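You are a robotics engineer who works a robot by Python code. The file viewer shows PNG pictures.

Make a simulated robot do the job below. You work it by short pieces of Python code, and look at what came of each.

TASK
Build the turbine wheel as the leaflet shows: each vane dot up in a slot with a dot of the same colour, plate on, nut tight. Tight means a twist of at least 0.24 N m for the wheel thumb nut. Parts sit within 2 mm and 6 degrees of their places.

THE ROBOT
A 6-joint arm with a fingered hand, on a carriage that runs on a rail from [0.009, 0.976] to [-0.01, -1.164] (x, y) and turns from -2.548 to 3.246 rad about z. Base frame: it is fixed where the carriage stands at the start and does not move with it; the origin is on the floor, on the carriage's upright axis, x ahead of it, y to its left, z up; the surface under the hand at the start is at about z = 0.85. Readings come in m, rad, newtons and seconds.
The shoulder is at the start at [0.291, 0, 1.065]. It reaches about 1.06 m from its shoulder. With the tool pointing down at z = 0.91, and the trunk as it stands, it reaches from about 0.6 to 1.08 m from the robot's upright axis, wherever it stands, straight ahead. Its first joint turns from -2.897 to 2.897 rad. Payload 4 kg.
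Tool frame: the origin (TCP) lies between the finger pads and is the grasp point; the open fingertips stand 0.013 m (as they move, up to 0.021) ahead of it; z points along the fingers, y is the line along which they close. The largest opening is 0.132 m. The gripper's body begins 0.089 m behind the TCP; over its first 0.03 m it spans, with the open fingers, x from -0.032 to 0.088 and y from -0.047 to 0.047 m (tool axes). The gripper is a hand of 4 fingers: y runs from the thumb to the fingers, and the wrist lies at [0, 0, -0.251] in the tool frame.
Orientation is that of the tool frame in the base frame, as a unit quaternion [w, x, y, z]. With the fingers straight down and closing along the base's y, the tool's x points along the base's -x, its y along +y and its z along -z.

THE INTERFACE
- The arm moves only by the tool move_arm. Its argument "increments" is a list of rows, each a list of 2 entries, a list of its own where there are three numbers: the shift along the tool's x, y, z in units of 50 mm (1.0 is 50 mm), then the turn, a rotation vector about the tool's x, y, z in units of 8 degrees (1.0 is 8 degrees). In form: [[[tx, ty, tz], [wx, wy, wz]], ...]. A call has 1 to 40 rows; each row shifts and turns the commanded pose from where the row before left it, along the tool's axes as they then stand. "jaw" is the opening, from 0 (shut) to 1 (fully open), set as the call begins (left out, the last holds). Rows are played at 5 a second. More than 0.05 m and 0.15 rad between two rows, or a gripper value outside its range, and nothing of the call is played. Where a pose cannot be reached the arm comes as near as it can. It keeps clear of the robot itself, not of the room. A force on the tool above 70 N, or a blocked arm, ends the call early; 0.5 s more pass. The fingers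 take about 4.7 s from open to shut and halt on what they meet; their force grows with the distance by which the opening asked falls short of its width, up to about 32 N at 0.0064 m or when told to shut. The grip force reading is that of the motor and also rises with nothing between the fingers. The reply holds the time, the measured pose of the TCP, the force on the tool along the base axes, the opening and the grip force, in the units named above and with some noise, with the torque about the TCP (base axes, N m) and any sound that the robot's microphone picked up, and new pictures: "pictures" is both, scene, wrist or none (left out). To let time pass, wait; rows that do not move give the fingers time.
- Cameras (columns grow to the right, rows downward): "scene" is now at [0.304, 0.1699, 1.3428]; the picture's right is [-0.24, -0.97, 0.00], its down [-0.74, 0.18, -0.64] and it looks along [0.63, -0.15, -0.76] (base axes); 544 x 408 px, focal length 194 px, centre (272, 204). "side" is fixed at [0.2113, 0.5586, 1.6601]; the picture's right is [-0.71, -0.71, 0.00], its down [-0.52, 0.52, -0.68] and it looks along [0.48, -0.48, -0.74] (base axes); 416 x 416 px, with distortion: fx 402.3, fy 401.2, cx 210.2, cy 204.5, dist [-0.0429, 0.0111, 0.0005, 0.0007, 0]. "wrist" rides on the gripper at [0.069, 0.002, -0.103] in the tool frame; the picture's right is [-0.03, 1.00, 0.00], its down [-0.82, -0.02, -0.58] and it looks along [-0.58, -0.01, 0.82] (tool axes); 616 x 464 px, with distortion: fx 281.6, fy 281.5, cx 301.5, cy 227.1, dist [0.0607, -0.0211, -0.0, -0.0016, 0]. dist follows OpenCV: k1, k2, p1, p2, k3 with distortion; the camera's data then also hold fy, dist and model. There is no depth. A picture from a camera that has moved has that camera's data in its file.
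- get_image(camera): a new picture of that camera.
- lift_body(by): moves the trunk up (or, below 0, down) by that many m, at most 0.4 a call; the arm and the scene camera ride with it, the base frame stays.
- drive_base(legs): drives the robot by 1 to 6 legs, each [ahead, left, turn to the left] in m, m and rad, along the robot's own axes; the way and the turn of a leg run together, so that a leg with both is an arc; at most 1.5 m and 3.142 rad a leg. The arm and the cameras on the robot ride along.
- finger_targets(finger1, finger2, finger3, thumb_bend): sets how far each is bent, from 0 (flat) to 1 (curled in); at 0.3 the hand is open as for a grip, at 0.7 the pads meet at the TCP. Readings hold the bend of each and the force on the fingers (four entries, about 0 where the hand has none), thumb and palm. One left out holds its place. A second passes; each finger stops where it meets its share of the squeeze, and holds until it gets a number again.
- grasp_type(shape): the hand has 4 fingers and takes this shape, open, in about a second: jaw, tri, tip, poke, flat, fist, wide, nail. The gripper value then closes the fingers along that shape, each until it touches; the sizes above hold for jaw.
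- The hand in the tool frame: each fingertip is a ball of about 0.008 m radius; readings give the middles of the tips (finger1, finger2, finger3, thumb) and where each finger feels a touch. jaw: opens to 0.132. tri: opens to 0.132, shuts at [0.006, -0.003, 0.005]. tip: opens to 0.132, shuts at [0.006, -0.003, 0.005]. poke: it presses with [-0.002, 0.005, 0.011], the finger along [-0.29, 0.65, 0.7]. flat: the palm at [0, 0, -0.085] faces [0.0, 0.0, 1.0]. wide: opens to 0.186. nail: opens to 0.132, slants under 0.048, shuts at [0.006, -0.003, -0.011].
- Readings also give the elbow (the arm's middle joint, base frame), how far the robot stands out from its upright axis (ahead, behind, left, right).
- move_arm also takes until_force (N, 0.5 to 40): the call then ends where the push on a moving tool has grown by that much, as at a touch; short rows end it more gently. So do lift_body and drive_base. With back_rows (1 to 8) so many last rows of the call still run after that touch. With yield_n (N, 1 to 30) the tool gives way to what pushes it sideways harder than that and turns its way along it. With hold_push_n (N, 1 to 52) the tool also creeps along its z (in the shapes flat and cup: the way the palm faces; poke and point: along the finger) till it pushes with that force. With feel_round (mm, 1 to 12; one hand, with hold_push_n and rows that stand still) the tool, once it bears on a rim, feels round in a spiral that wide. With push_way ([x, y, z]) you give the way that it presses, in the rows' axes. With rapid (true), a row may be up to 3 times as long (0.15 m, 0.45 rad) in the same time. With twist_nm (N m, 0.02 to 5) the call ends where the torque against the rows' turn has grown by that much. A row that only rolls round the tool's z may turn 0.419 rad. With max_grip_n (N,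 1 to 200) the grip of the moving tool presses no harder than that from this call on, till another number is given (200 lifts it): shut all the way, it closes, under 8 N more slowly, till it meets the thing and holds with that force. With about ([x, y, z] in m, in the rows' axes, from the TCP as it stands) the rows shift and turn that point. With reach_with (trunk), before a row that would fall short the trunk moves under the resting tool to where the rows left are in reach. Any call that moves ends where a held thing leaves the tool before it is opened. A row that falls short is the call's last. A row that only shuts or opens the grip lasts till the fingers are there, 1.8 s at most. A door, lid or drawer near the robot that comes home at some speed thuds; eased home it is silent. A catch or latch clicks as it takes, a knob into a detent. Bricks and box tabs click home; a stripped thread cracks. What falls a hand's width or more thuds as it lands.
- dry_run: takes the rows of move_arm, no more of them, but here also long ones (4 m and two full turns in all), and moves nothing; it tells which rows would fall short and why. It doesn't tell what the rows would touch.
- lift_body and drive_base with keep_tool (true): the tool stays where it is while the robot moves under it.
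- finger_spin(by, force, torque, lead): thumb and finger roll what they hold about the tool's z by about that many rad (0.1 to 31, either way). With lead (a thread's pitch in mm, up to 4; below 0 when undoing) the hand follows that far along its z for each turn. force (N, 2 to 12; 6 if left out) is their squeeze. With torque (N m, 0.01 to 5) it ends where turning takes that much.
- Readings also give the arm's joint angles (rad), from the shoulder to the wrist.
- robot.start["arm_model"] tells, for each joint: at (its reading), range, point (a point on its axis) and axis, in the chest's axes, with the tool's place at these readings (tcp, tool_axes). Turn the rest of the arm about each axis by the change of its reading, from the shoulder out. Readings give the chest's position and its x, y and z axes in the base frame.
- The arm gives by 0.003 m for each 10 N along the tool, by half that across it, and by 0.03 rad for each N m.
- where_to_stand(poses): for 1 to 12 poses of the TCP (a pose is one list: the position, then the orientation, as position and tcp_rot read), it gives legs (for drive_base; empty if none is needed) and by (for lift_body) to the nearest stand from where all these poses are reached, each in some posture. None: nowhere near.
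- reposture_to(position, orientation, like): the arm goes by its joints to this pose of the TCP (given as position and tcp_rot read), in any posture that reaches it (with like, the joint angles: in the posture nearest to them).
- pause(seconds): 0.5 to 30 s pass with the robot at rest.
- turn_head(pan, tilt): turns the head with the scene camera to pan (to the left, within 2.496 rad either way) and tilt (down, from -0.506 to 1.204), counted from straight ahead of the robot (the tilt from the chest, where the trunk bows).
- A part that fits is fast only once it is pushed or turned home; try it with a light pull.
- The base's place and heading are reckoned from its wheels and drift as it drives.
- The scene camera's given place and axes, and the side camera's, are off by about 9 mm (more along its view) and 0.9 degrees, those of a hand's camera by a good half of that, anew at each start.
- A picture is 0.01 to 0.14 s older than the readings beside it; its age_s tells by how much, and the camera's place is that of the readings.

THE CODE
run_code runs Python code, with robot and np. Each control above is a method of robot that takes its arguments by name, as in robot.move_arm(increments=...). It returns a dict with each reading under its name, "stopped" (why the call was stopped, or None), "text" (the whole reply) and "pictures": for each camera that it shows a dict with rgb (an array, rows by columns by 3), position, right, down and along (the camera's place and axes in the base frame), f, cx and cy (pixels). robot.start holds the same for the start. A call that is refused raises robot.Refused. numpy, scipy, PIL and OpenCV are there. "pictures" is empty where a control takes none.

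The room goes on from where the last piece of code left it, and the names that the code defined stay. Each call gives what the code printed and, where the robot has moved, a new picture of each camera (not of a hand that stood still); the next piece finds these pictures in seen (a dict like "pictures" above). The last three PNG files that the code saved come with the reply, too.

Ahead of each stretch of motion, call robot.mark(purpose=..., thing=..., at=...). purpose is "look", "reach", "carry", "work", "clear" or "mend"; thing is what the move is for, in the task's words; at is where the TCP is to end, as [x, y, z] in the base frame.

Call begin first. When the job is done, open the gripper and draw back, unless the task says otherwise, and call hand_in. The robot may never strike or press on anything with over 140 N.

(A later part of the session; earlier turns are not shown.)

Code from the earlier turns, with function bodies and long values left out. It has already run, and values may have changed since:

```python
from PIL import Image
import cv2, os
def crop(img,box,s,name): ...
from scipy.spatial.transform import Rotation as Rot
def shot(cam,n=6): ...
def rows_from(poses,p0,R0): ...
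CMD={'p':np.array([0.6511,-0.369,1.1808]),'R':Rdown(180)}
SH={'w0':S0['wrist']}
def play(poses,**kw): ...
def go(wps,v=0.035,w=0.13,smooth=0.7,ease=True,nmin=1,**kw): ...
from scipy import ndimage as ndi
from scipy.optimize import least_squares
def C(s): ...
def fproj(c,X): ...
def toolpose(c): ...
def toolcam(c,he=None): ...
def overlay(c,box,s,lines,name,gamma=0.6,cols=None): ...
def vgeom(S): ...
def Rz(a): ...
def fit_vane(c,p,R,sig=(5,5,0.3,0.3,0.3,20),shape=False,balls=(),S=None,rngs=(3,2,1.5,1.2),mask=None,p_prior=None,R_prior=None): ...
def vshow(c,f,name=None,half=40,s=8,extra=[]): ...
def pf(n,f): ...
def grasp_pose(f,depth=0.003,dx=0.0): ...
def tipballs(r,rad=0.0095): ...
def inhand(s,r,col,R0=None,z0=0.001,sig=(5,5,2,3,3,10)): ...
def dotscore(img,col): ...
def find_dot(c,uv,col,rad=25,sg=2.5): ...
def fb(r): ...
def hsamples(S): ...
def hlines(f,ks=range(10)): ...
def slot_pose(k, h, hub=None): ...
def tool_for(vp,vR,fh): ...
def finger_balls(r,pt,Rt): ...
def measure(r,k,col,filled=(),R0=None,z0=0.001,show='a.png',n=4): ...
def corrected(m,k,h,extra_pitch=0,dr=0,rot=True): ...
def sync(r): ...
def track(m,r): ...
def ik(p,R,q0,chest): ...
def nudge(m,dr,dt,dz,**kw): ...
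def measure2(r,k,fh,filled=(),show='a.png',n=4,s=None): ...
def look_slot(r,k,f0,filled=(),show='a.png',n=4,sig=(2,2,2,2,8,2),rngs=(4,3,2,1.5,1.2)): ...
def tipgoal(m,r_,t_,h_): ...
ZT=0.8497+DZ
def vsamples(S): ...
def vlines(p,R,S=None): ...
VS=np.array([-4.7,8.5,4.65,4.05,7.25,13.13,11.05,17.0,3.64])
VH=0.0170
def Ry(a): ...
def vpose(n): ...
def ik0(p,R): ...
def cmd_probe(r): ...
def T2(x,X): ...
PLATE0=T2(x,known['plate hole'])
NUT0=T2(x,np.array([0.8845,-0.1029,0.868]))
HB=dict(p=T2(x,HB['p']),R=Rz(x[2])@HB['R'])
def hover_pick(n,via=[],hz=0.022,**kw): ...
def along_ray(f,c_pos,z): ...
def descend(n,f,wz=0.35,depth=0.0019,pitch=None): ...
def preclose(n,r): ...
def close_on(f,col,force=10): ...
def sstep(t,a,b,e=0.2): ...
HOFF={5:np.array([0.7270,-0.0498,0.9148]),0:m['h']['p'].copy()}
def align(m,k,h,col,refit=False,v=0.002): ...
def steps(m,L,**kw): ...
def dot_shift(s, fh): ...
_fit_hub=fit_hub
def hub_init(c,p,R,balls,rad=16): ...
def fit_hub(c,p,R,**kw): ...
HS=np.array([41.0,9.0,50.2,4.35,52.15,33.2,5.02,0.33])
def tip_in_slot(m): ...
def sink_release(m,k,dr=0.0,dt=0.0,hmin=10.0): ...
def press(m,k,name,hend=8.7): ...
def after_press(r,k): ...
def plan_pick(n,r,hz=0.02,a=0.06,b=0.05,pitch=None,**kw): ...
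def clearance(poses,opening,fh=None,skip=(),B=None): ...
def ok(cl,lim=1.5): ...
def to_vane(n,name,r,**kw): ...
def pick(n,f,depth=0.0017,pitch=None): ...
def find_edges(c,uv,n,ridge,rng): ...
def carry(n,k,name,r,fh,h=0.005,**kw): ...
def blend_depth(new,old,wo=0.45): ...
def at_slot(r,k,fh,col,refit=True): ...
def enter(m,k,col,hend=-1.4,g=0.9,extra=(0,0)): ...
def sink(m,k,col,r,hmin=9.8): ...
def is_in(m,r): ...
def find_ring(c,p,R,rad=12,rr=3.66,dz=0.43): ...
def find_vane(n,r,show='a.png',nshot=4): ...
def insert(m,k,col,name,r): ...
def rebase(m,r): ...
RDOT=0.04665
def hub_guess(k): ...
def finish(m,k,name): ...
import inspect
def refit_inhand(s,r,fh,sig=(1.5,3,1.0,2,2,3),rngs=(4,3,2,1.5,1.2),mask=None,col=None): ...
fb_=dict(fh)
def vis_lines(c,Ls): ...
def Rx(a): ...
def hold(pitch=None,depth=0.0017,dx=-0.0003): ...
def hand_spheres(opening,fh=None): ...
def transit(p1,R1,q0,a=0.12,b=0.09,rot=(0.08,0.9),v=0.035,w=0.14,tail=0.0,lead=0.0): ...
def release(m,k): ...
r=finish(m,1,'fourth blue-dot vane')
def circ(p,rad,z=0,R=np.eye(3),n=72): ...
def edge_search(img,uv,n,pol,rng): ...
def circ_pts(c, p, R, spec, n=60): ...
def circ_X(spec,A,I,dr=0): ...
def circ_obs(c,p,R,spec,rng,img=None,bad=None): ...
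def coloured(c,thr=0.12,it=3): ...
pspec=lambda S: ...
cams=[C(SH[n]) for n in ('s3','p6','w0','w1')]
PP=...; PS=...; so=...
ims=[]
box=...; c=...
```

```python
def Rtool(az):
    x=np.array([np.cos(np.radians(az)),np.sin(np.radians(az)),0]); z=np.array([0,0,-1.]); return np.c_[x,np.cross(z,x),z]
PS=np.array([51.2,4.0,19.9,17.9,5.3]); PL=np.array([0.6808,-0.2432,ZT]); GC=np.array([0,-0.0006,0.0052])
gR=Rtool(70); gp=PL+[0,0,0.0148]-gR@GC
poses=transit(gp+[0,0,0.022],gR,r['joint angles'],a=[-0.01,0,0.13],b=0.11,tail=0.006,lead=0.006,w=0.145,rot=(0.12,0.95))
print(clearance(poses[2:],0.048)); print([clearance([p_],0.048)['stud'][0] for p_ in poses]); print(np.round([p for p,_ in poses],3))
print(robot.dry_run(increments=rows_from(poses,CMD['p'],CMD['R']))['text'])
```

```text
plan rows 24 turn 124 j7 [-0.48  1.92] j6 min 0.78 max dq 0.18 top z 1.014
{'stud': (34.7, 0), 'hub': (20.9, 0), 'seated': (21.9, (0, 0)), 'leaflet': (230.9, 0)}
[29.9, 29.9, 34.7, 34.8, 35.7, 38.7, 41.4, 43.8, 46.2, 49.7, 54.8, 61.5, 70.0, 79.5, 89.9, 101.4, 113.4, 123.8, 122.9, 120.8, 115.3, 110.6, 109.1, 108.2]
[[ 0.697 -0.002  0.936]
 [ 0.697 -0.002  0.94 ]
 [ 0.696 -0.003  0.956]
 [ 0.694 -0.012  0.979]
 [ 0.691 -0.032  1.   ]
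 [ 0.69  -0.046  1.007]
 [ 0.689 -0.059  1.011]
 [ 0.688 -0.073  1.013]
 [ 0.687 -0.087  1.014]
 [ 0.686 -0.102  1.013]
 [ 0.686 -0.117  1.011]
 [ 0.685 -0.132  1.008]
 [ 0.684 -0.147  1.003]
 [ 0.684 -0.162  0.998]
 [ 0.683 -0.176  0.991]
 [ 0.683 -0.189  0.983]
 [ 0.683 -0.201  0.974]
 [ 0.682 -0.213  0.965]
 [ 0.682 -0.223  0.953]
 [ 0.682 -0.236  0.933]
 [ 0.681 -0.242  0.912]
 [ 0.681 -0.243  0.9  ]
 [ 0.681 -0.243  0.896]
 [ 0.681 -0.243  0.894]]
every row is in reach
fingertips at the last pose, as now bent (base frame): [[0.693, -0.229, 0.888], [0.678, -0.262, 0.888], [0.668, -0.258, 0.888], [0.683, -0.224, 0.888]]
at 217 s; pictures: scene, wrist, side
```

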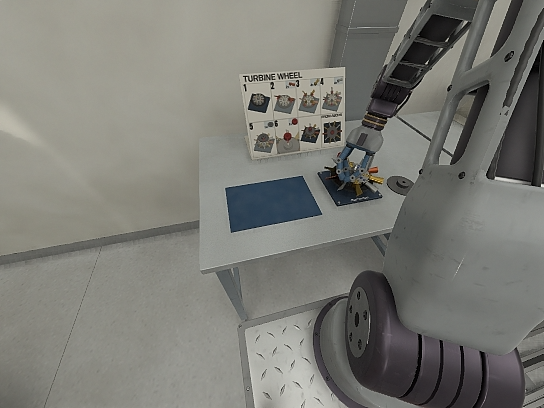

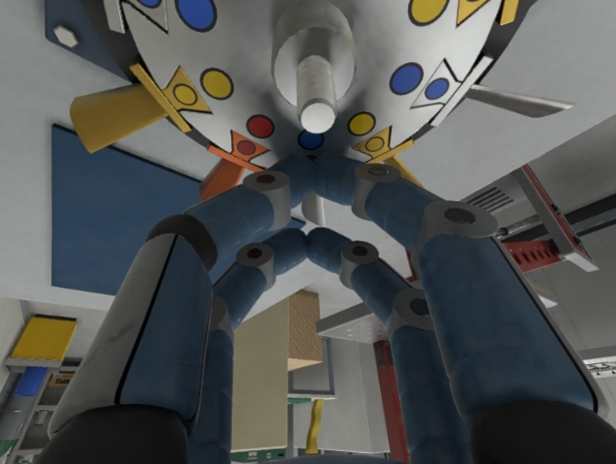

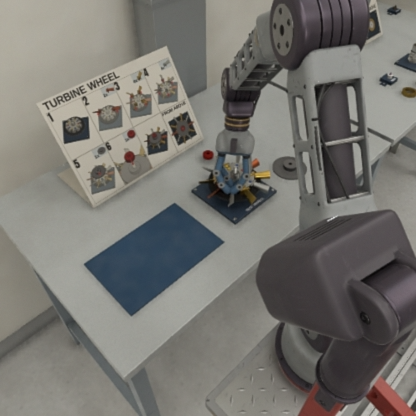

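```python
def fingermask(c,r,pt,Rt,grow=0.003):
    H,W_=c['rgb'].shape[:2]; msk=np.zeros((H,W_),np.uint8)
    for tip in np.array(r['fingertips']):
        sg=np.sign(tip[1]); yt=abs(tip[1]); ch=np.array([(yt,tip[2],0.0085),(yt+0.0135,-0.014,0.0125),(0.0335+yt*0.6,-0.044,0.013),(0.034,-0.08,0.013)])
        for a,b in zip(ch[:-1],ch[1:]):
            for u in np.linspace(0,1,8):
                y,z,rr=a*(1-u)+b*u; X=pt+Rt@[tip[0],sg*y,z]; d=np.random.RandomState(0).randn(150,3); d/=np.linalg.norm(d,axis=1)[:,None]; Y=X+d*(rr+grow); V=Y-c['position']; k_=V@np.array(c['along'])>0.5*np.linalg.norm(V,axis=1)
                if k_.sum()>3: cv2.fillConvexPoly(msk,cv2.convexHull(np.round(fproj(c,Y[k_])).astype(np.int32)),1)
    return msk>0
def fit_circ(c,p,R,spec,sig=(5,5,2,0.3),rngs=(6,4,2.5,1.5),bad=None,img=None):
    p=np.array(p,float); pp=p.copy(); Rp=R.copy()
    for rng in rngs:
        A,I,tg,n,w=circ_obs(c,p,R,spec,rng,img=img,bad=bad); X=circ_X(spec,A,I)
        un=lambda x:(p+x[:3]*1e-3,R@Rot.from_rotvec(np.radians([x[3],x[4],0])).as_matrix())
        def res(x):
            p2,R2=un(x); e=((fproj(c,p2+X@R2.T)-tg)*n).sum(1)/0.3; e=np.sign(e)*np.sqrt(2*np.log1p(e*e/2)) if rng<3 else e/2
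            return np.r_[e*w,Rp.T@(p2-pp)*1e3/np.array(sig[:3]),np.degrees(Rot.from_matrix(Rp.T@R2).as_rotvec()[:2])/sig[3]]
        so=least_squares(res,np.zeros(5)); p,R=un(so.x)
    e=((fproj(c,p+X@R.T)-tg)*n).sum(1); sd_=np.sqrt(np.diag(np.linalg.inv(so.jac.T@so.jac)))
    o=dict(p=p,R=R,rms=np.sqrt((w*e*e).sum()/w.sum()),n=w.sum(),sd=sd_); print('  fit p',np.round(p,4),'axis',np.round(R[:,2],3),'rms %.2f n %.0f'%(o['rms'],o['n']),'sd',np.round(sd_,2),'per circle',[(round(float((w*e)[I==i].sum()/(w[I==i].sum()+1e-6)),2),int(w[I==i].sum())) for i in range(len(spec))]); return o
poses=transit(gp+[0,0,0.022],gR,r['joint angles'],a=[-0.01,0,0.115],b=0.10,tail=0.006,lead=0.006,w=0.145,rot=(0.12,0.95)); assert ok(clearance(poses[2:],0.048))
robot.mark(purpose='reach',thing='plate',at=list(map(float,gp)))
r=play(poses,jaw=0.33); fb(r)
s=shot('wrist',5); SH['plh']=s; c=C(s); pt,Rt=toolpose(s); bad=fingermask(c,r,pt,Rt)
fp=fit_circ(c,PL,np.eye(3),pspec(PS),bad=bad); overlay(c,(150,20,470,260),4,[circ(fp['p'],a,b,fp['R']) for a,b,_,_ in pspec(PS)],'a.png',gamma=0.8);
```

```text
plan rows 23 turn 124 j7 [-0.48  1.92] j6 min 0.78 max dq 0.19 top z 1.004
 clear {'stud': (30.1, 2), 'hub': (21.5, 0), 'seated': (22.5, (0, 0)), 'leaflet': (231.4, 0)}
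t 221.7 pos [0.6803, -0.242, 0.8936] err mm [-1.1  1.4 -0.2] rot err [ 0.19  0.13 -0.2 ] F [-0.7, 0.8, 0.1] T [0.04, -0.02, 0.05] open 0.0432 grip 0.1 ff [0.1, 0.0, 0.0, 0.0, 0.0, 0.0] q [0.824, 0.63, 0.0, 1.735, -0.002, 0.782, -0.475] STOP: None
   extra {"joints allow a turn about the tool's z of": [3.491, -2.443]}
  bend [0.57, 0.57, 0.57, 0.57] ff [0.1, 0.0, 0.0, 0.0, 0.0, 0.0] tips [0.0185, 0.0304, 0.0048] [0.0194, -0.0301, 0.0052] touch None open 0.0432 None
  fit p [ 0.68   -0.2411  0.8526] axis [0.002 0.002 1.   ] rms 0.31 n 117 sd [0.06 0.04 0.12 0.11 0.2 ] per circle [(-0.2, 27), (0.06, 4), (0.44, 24), (-0.1, 6), (-0.18, 30), (-0.16, 24)]
at 222 s; pictures: scene, wrist, side, a.png
```

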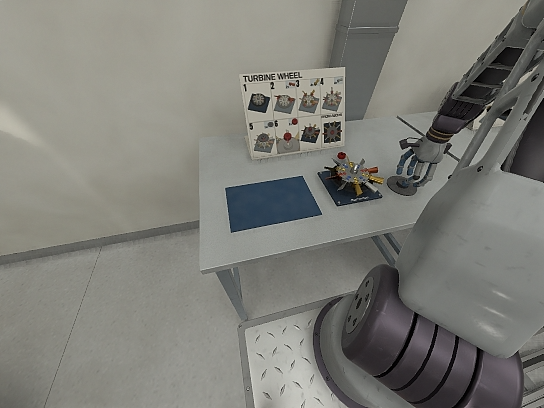

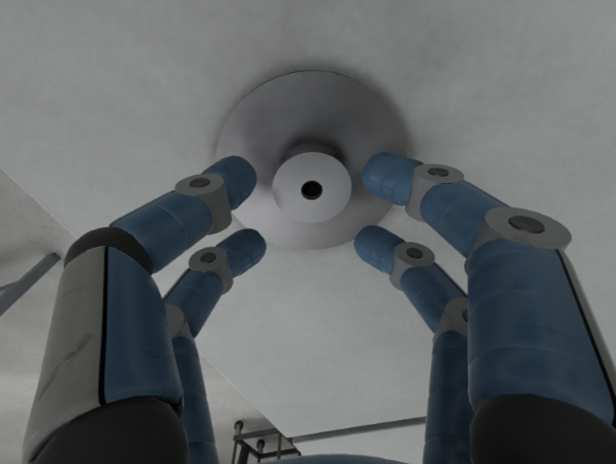

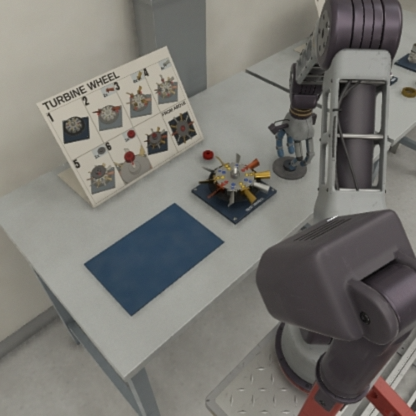

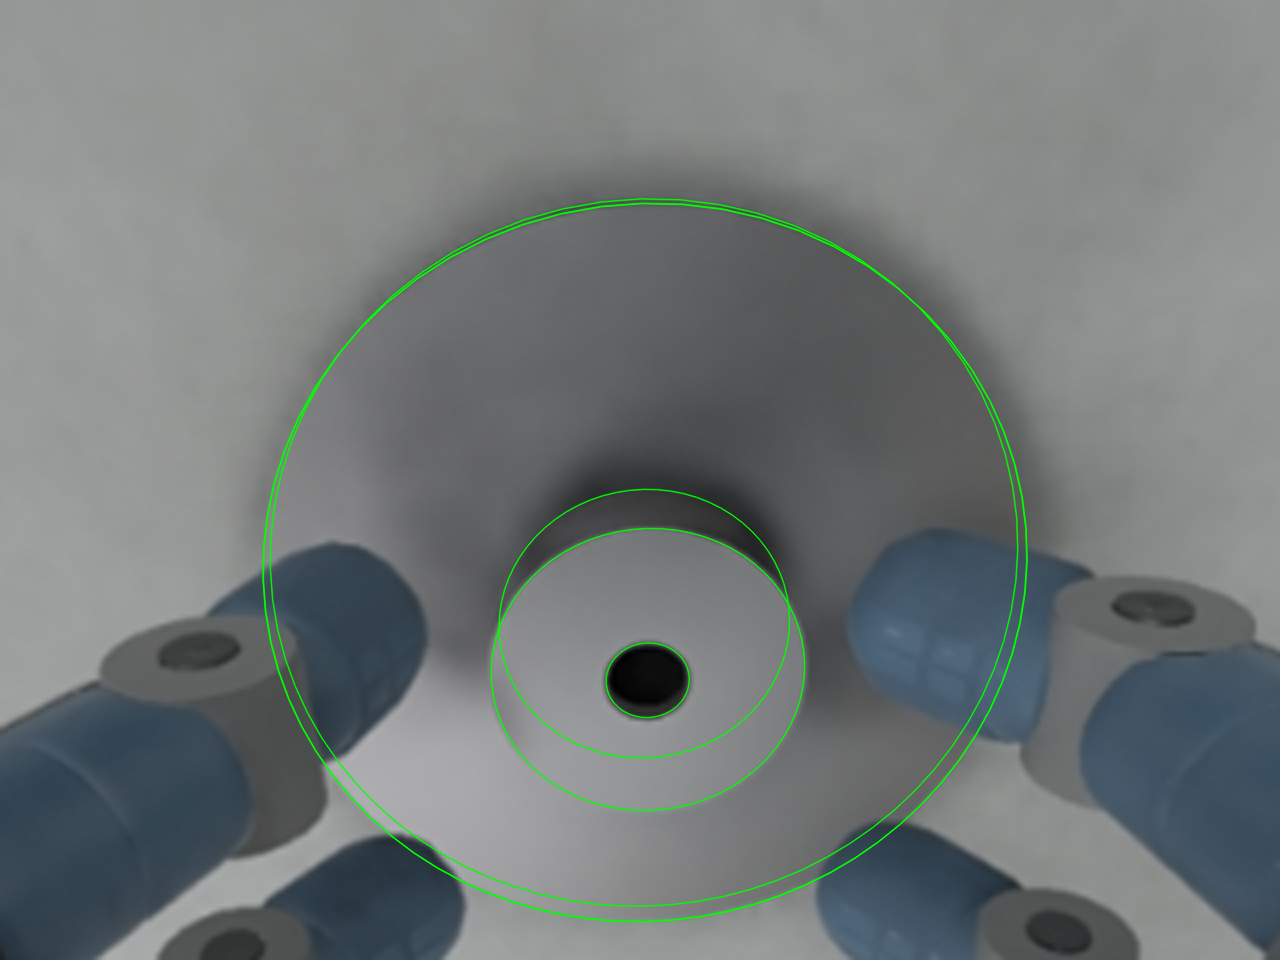

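```python
s2=shot('side',10); SH['side_vanes']=s2; crop(s2['rgb'],(185,140,285,220),11,'b.png')
gp=np.r_[fp['p'][:2],0.5*(fp['p'][2]+ZT)]+[0,0,0.0143]-gR@GC; e=(pt-CMD['p'])*0.5
r=go([(gp-e+[0,0,0.008],gR),(gp-e,gR)],v=0.008,ease=False,smooth=0,jaw=0.29); fb(r)
s=shot('wrist',4); c=C(s); pt,Rt=toolpose(s); bad=fingermask(c,r,pt,Rt)
psp=lambda S:[(S[0],S[1],0,0),(S[2],S[3],1,-1),(S[2],S[3],-1,0),(S[4],S[3],0,1)]
fp=fit_circ(c,fp['p'],np.eye(3),pspec(PS),bad=bad); print('tips in plate axes',np.round(Rt.T@(pt+Rt@GC-fp['p'])*1e3,1)); overlay(c,(150,20,470,260),3,[circ(fp['p'],a,b,fp['R']) for a,b,_,_ in pspec(PS)],'a.png',gamma=0.8);
```

```text
t 222.7 pos [0.6808, -0.2406, 0.8704] err mm [-1.1  0.5 -1.2] rot err [ 0.12  0.23 -0.2 ] F [-0.1, -0.2, -0.5] T [0.0, 0.02, 0.02] open 0.0381 grip 0.1 ff [0.0, 0.0, 0.1, 0.0, 0.1, 0.0] q [0.819, 0.661, 0.0, 1.749, -0.002, 0.737, -0.469] STOP: None
   extra {"joints allow a turn about the tool's z of": [3.491, -2.443]}
  bend [0.59, 0.59, 0.59, 0.59] ff [0.0, 0.0, 0.1, 0.0, 0.1, 0.0] tips [0.0182, 0.0271, 0.0045] [0.0199, -0.0277, 0.0062] touch None open 0.0381 None
  fit p [ 0.68   -0.241   0.8519] axis [0.001 0.002 1.   ] rms 0.27 n 119 sd [0.05 0.03 0.08 0.09 0.16] per circle [(-0.1, 28), (0.11, 7), (0.19, 22), (0.07, 7), (-0.2, 30), (-0.22, 24)]
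tips in plate axes [  0.  -1. -14.]
at 223 s; pictures: scene, wrist, side, b.png, a.png
```

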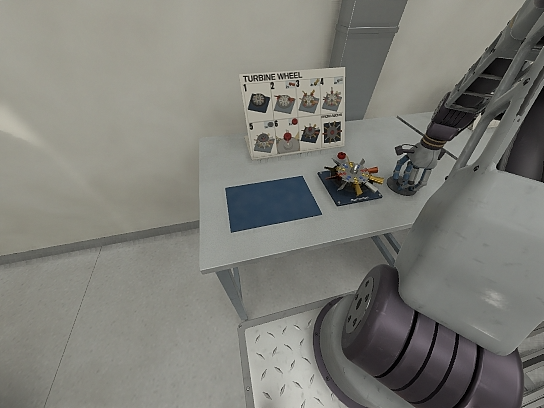

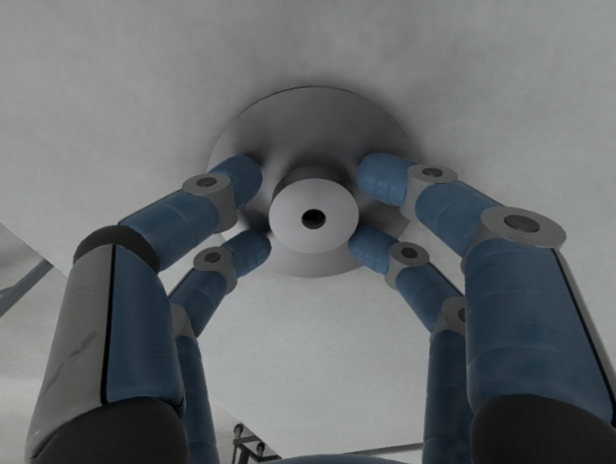

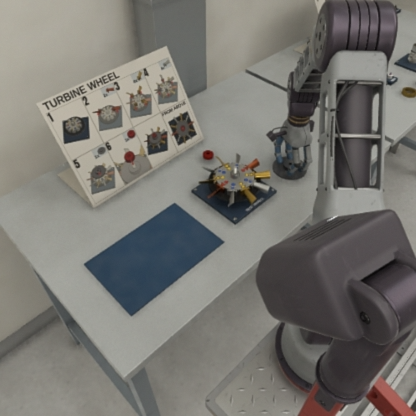

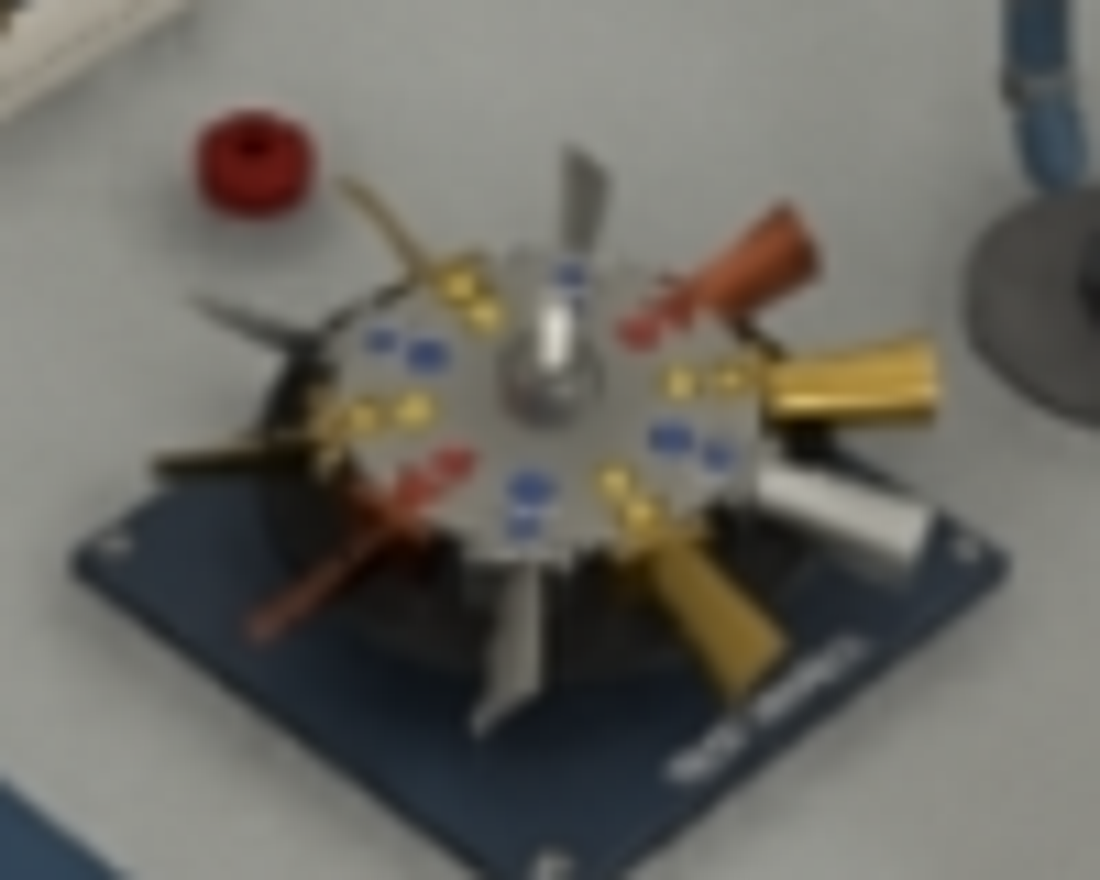

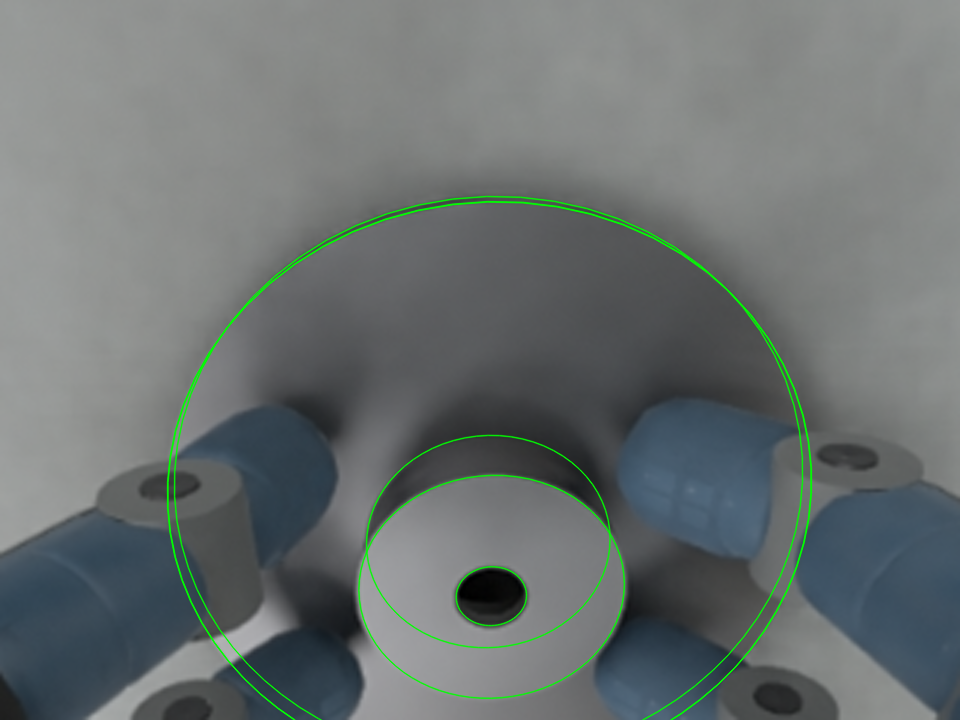

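```python
r=play([(CMD['p'],CMD['R'])]*3,jaw=0.11,max_grip_n=14); fb(r); print(r['fingertips'])
s=shot('wrist',4); t=toolcam(s); bad=fingermask(t,r,np.zeros(3),np.eye(3))
ph=fit_circ(t,Rt.T@(fp['p']-pt),Rt.T@np.eye(3),pspec(PS),sig=(3,3,1,1),bad=bad); overlay(t,(170,60,450,300),4,[circ(ph['p'],a,b,ph['R']) for a,b,_,_ in pspec(PS)],'a.png',gamma=0.8);
```

```text
t 224.1 pos [0.681, -0.2408, 0.8708] err mm [-0.9  0.3 -0.8] rot err [ 0.19  0.13 -0.2 ] F [-0.3, 0.0, 0.1] T [-0.01, 0.0, 0.0] open 0.0215 grip 9.5 ff [7.0, 8.2, 7.8, 0.0, 7.3, 0.1] q [0.819, 0.661, 0.0, 1.749, -0.002, 0.737, -0.469] STOP: None
   extra {'mean force': [0.08, 0.0, 0.3], 'touch': [[0.0142, 0.0117, 0.0052], [-0.0151, 0.0141, 0.0056], [-0.0136, -0.0148, 0.0049], [0.0148, -0.0114, 0.0047]], "joints allow a turn about the tool's z of": [3.491, -2.443]}
  bend [0.66, 0.64, 0.65, 0.64] ff [7.0, 8.2, 7.8, 0.0, 7.3, 0.1] tips [0.0178, 0.0158, 0.0036] [0.0193, -0.015, 0.0038] touch [[0.0142, 0.0117, 0.0052], [-0.0151, 0.0141, 0.0056], [-0.0136, -0.0148, 0.0049], [0.0148, -0.0114, 0.0047]] open 0.0215 None
[[0.0178, 0.0158, 0.0036], [-0.0178, 0.0177, 0.0051], [-0.0183, -0.0177, 0.003], [0.0193, -0.015, 0.0038]]
  fit p [ 0.0004 -0.0012  0.0193] axis [-0.003  0.001 -1.   ] rms 0.24 n 85 sd [0.03 0.08 0.09 0.14 0.3 ] per circle [(-0.1, 27), (0.01, 4), (0.18, 22), (0.0, 0), (-0.5, 6), (-0.2, 24)]
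at 224 s; pictures: scene, wrist, side, a.png
```

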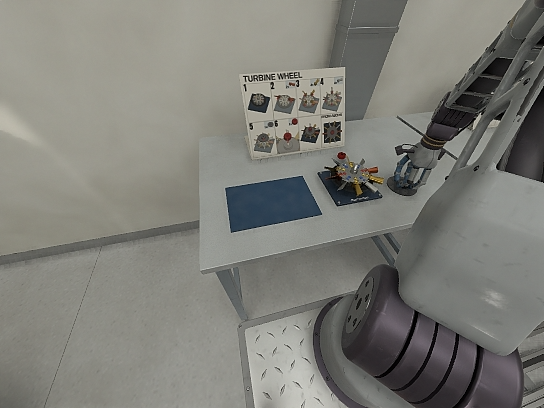

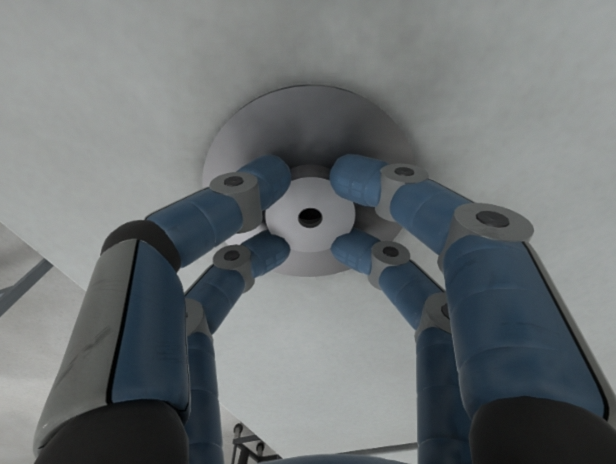

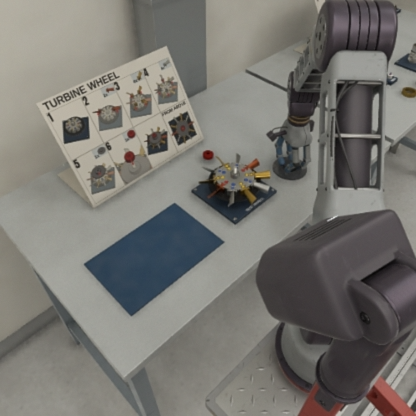

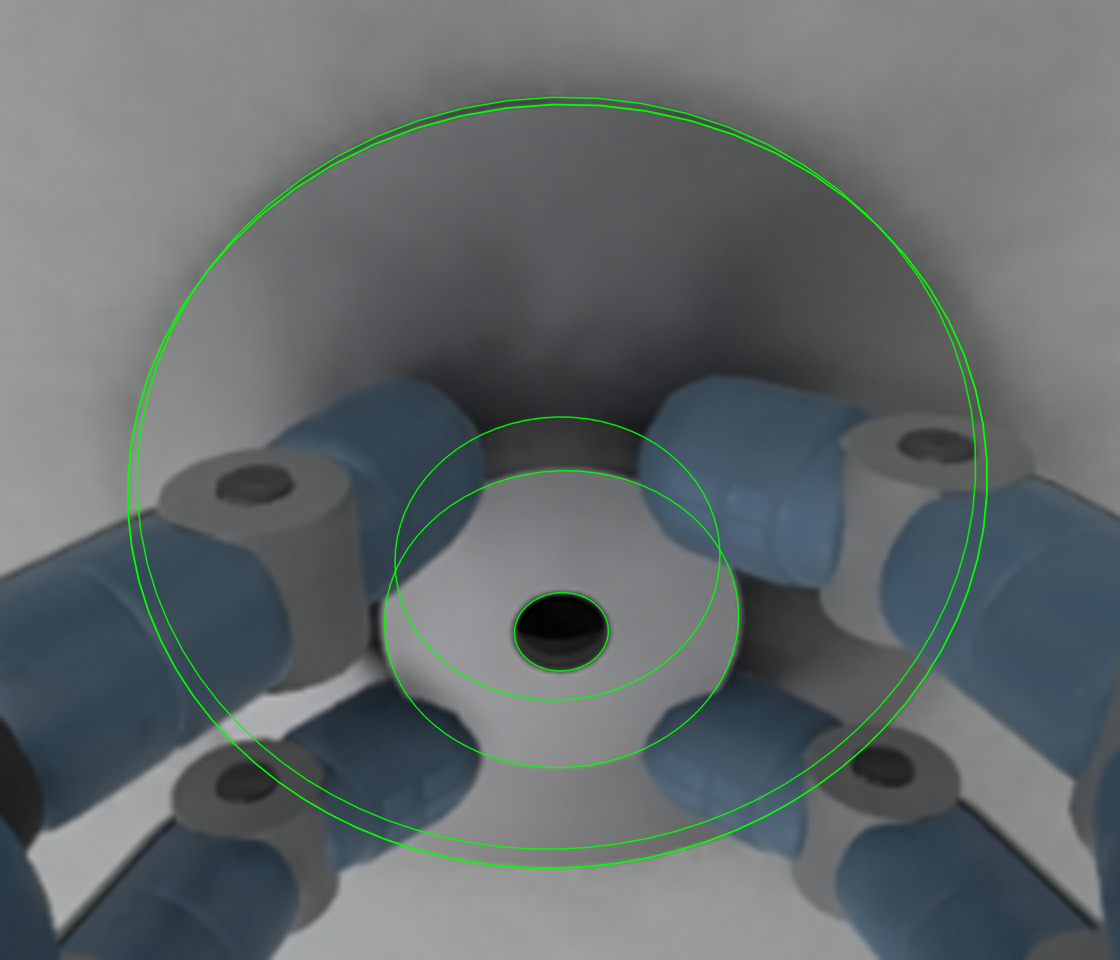

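```python
print({k:np.round(v,4) for k,v in HOFF.items()})
HC=np.array([0.7285,-0.0490,0.9147]); u=gR[:,0]
tp=HC-0.030*u+[0,0,0.046]-gR@ph['p']
poses=transit(tp,gR,r['joint angles'],a=0.105,b=-0.10*u+[0,0,0.012],lead=0.005,v=0.028)
def plate_clear(poses):
    o=[]
    for p,R in poses:
        q=p+R@ph['p']-HC; d=np.hypot(*q[:2])-0.0515; o.append((round(1e3*np.hypot(max(d-0.103,0),max(q[2],0))),round(1e3*np.hypot(max(d-0.005,0),max(q[2]-0.035,0)))))
    return o
pc=plate_clear(poses); print(pc); assert min(min(x) for x in pc)>=9
robot.mark(purpose='carry',thing='plate',at=list(map(float,HC-gR@ph['p'])))
r=play(poses); fb(r)
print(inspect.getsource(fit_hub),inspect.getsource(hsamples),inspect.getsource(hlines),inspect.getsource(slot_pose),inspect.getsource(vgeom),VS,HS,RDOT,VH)
```

```text
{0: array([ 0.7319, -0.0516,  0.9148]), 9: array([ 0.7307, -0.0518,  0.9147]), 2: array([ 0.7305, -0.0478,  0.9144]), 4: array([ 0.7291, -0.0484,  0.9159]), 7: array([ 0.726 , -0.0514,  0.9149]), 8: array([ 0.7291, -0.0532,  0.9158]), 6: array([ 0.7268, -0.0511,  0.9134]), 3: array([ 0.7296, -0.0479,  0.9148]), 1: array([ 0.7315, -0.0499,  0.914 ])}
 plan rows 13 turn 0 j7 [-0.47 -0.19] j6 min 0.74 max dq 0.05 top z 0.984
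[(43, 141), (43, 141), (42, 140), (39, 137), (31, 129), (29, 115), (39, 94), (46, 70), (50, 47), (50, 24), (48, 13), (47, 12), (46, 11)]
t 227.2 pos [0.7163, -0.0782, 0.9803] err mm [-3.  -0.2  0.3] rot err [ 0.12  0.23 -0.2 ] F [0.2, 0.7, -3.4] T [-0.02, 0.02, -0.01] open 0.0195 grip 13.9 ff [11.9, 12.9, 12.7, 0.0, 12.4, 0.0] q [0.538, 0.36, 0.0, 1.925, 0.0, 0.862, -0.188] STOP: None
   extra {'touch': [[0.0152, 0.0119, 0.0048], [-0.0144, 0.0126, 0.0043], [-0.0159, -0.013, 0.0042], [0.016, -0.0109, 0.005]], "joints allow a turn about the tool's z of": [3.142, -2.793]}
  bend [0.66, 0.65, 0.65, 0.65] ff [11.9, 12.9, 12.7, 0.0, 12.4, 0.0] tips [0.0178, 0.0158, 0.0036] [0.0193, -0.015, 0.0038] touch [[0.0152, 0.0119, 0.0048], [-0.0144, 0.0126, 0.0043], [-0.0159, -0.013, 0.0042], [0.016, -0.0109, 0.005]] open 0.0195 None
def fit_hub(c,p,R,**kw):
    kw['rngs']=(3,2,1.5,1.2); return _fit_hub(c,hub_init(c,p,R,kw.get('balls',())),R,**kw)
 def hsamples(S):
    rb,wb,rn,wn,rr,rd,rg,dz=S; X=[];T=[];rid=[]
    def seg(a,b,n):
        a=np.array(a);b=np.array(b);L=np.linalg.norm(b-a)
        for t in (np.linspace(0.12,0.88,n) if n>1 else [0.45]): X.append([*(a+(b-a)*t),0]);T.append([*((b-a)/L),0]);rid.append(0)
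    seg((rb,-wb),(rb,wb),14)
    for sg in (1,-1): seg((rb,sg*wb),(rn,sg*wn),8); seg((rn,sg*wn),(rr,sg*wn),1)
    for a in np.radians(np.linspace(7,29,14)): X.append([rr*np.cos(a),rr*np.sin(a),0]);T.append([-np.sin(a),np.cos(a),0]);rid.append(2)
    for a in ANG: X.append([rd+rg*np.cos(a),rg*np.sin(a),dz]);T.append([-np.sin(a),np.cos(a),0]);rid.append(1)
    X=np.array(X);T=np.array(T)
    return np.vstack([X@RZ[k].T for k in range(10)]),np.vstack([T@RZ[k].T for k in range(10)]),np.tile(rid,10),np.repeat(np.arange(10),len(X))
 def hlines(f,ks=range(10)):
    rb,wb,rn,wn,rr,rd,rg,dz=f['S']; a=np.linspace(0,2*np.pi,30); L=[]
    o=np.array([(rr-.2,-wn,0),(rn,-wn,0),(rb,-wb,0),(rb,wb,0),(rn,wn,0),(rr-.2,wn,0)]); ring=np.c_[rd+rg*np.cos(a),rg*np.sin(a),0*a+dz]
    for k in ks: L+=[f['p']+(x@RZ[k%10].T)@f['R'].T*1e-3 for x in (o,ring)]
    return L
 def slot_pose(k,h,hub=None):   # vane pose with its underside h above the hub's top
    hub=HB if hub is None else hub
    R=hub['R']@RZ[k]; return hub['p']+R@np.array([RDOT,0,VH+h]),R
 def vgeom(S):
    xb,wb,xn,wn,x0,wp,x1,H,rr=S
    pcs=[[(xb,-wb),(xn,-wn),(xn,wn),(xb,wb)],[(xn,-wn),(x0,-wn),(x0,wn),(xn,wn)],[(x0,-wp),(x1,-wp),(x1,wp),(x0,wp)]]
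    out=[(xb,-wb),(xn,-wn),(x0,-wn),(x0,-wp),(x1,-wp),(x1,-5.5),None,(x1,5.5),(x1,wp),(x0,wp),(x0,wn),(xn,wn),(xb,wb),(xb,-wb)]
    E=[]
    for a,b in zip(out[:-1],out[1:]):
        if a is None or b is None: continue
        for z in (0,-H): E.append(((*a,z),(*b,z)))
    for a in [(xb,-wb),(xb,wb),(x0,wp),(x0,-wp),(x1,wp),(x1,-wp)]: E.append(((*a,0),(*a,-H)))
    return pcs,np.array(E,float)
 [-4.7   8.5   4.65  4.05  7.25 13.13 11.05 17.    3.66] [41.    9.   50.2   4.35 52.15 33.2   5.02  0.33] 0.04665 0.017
at 227 s; pictures: scene, wrist, side
```

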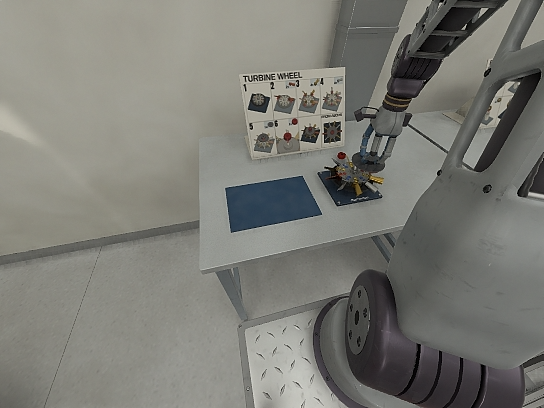

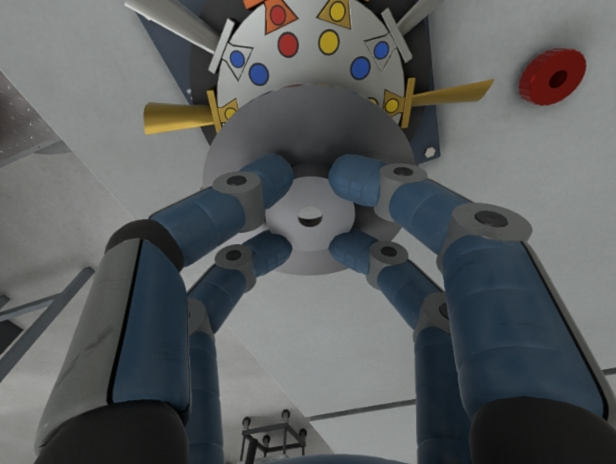

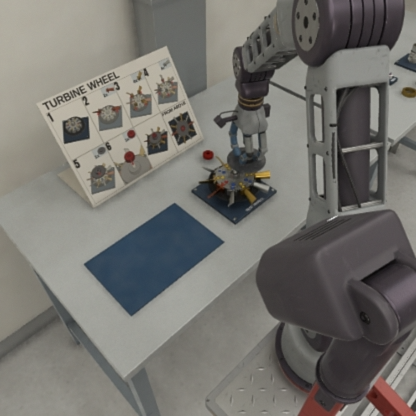

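```python
s=shot('wrist',8); SH['pl1']=s; c=C(s); t=toolcam(s); pt,Rt=toolpose(s); bad=fingermask(t,r,np.zeros(3),np.eye(3),grow=0.0015)
psp=lambda S:[(S[0],0,1,1),(S[0],S[1],-1,0),(S[2],S[3],1,-1),(S[2],S[3],-1,0),(S[4],S[3],1,1)]
ph=fit_circ(t,ph['p'],ph['R'],psp(PS),sig=(2,2,0.7,1),bad=bad,rngs=(3,2,1.5))
def plate_balls(pt,Rt): return [(pt+Rt@x,0.007) for rad,n in ((45.5,48),(35,24),(24,16),(12,8),(0,1)) for x in circ(ph['p'],rad,2,ph['R'],n)[:-1]]
h=fit_hub(c,HC.copy(),HB['R'],sig=(3,3,2,0.15,0.15,0.3),balls=finger_balls(r,pt,Rt)+plate_balls(pt,Rt),filled=list(range(10))); pf('hub',h)
print('plate rel hub',np.round((pt+Rt@ph['p']-h['p'])*1e3,2),'axis',np.round(Rt@ph['R'][:,2],4), 'pt-CMD',np.round((pt-CMD['p'])*1e3,2))
L=hlines(h,[7,8,9,0,1,2])+[circ(pt+Rt@ph['p'],a,b,Rt@ph['R']) for a,b,_,_ in psp(PS)]
for k in (7,8,9,0,1,2): L+=vlines(*slot_pose(k,-0.018,h))[-1:]
overlay(c,(170,0,450,290),4,L,'a.png',gamma=0.8); overlay(c,(500,30,610,120),8,[],'b.png',gamma=0.7);
```

```text
fit p [ 0.0007 -0.0011  0.0199] axis [-0.005  0.005 -1.   ] rms 0.51 n 44 sd [0.04 0.05 0.1  0.16 0.31] per circle [(0.3, 20), (0.06, 8), (-0.11, 8), (-0.35, 6), (0.0, 0)]
hub p [ 0.7283 -0.0496  0.9138] ypr [89.68 -0.01  0.01] rms 0.18 n 130 sd [0.03 0.02 0.17 0.15 0.14 0.05]
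plate rel hub [-12.33 -27.6   47.24] axis [ 0.0082 -0.0075  0.9999] pt-CMD [-2.43 -0.23  0.93]
at 227 s; pictures: a.png, b.png
```

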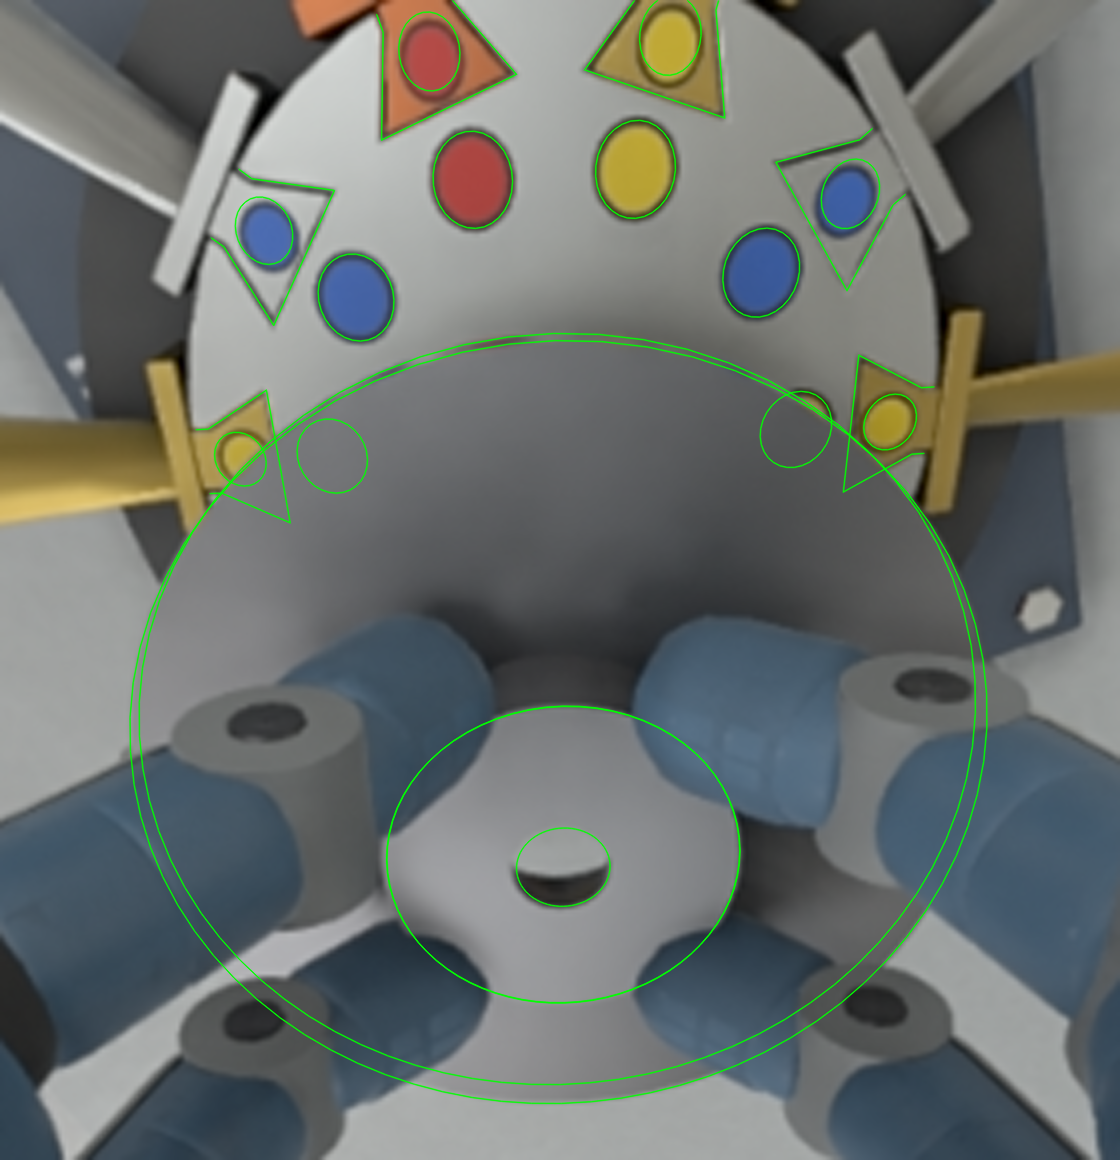

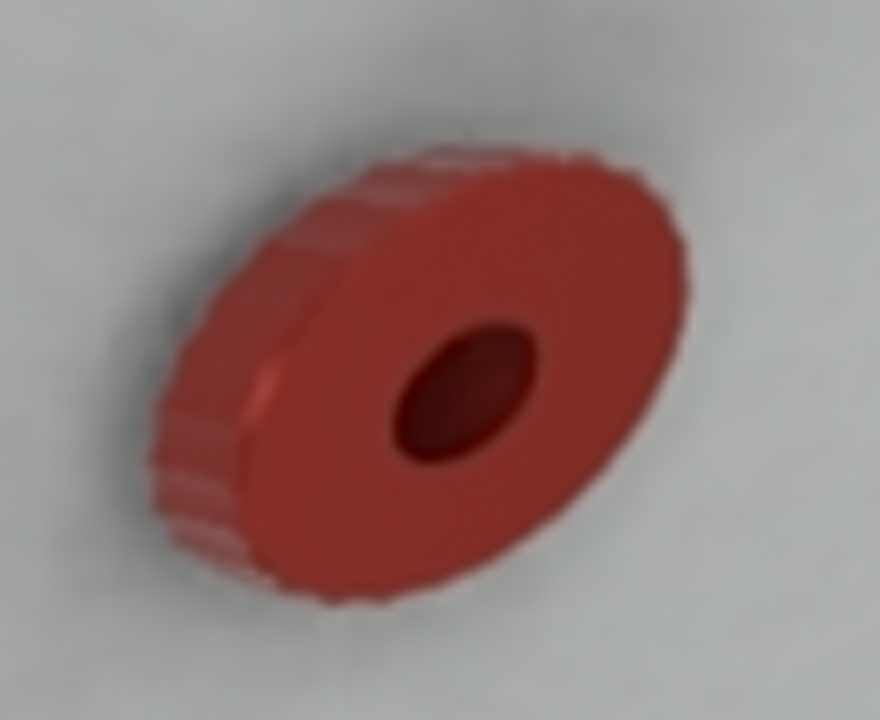

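```python
h_pl=h; e=np.array([-0.0012,0.0,0.0008])
R1=Rot.from_rotvec(np.cross(Rt@ph['R'][:,2],[0,0,1])*0.6).as_matrix()@CMD['R']
g=h['p']-R1@ph['p']-e
r=go([(g+[0,0,0.043],R1),(g+[0,0,0.025],R1)],v=0.011,smooth=0.6); fb(r)
def plate_look(r,h0,name='a.png'):
    s=shot('wrist',8); c=C(s); pt,Rt=toolpose(s)
    h=_fit_hub(c,h0['p'].copy(),h0['R'],sig=(2,2,0.7,0.1,0.1,0.15),balls=finger_balls(r,pt,Rt)+plate_balls(pt,Rt),filled=list(range(10)),rngs=(3,2,1.5,1.2)); pf('hub',h)
    d=pt+Rt@(ph['p']+ph['R']@[0,0,0.0125])-[0,0,0.0125]-h['p']; print('hole rel hub',np.round(d*1e3,2),'in tool axes',np.round(Rt.T@d*1e3,2),'pt-CMD',np.round((pt-CMD['p'])*1e3,2))
    L=hlines(h,[8,9,0,1])[::2]+[circ(h['p'],52.15,0,h['R'])]
    for k in (8,9,0,1):
        vp,vR=slot_pose(k,-0.0175,h); L.append(vp+np.array([[7.25,-13.1,0],[11.05,-13.1,0],[11.05,13.1,0],[7.25,13.1,0],[7.25,-13.1,0]])@vR.T*1e-3-vR[:,0]*0.0004)
    i1=overlay(c,(190,30,430,150),5,L,None,gamma=0.8); i2=overlay(c,(190,30,430,150),5,[],None,gamma=0.8)
    i3=np.hstack([overlay(c,(285,196,335,236),12,[circ(h['p'],4.2,34,h['R']),circ(pt+Rt@ph['p'],5.3,17.9,Rt@ph['R'])],None,gamma=0.8),overlay(c,(285,196,335,236),12,[],None,gamma=0.8)])
    Image.fromarray(np.vstack([i1,i3])).save(name); Image.fromarray(i2).save('b.png'); return dict(h=h,d=d,pt=pt,Rt=Rt,s=s)
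mp=plate_look(r,h_pl)
```

```text
t 229.0 pos [0.73, -0.0494, 0.9582] err mm [-0.2  1.1  0.3] rot err [ 0.23  0.12 -0.11] F [-0.4, 0.8, -2.2] T [0.05, -0.02, 0.0] open 0.0204 grip 14.1 ff [11.7, 14.2, 13.9, 0.1, 14.5, 0.1] q [0.48, 0.384, 0.0, 1.96, 0.003, 0.794, -0.133] STOP: None
   extra {'touch': [[0.0147, 0.0123, 0.0046], [-0.0149, 0.0127, 0.0053], [-0.0151, -0.0129, 0.0049], [0.0151, -0.0115, 0.005]], "joints allow a turn about the tool's z of": [3.142, -2.793]}
  bend [0.66, 0.65, 0.65, 0.64] ff [11.7, 14.2, 13.9, 0.1, 14.5, 0.1] tips [0.0183, 0.0148, 0.004] [0.0193, -0.015, 0.0038] touch [[0.0147, 0.0123, 0.0046], [-0.0149, 0.0127, 0.0053], [-0.0151, -0.0129, 0.0049], [0.0151, -0.0115, 0.005]] open 0.0204 None
code19:35: RuntimeWarning: invalid value encountered in scalar divide
  return dict(p=p,R=R,S=S,rms=np.sqrt((wt*e*e).sum()/wt.sum()),n=wt.sum(),sd=sd_[:6],ypr=Rot.from_matrix(R).as_euler('ZYX',degrees=True))
hub p [ 0.7283 -0.0496  0.9138] ypr [89.68 -0.01  0.01] rms nan n 0 sd [2.   2.   0.7  0.1  0.1  0.15]
hole rel hub [-1.45 -0.63 25.12] in tool axes [ -1.11  -1.07 -25.12] pt-CMD [-2.61 -0.64  0.91]
at 229 s; pictures: scene, wrist, side, a.png, b.png
```

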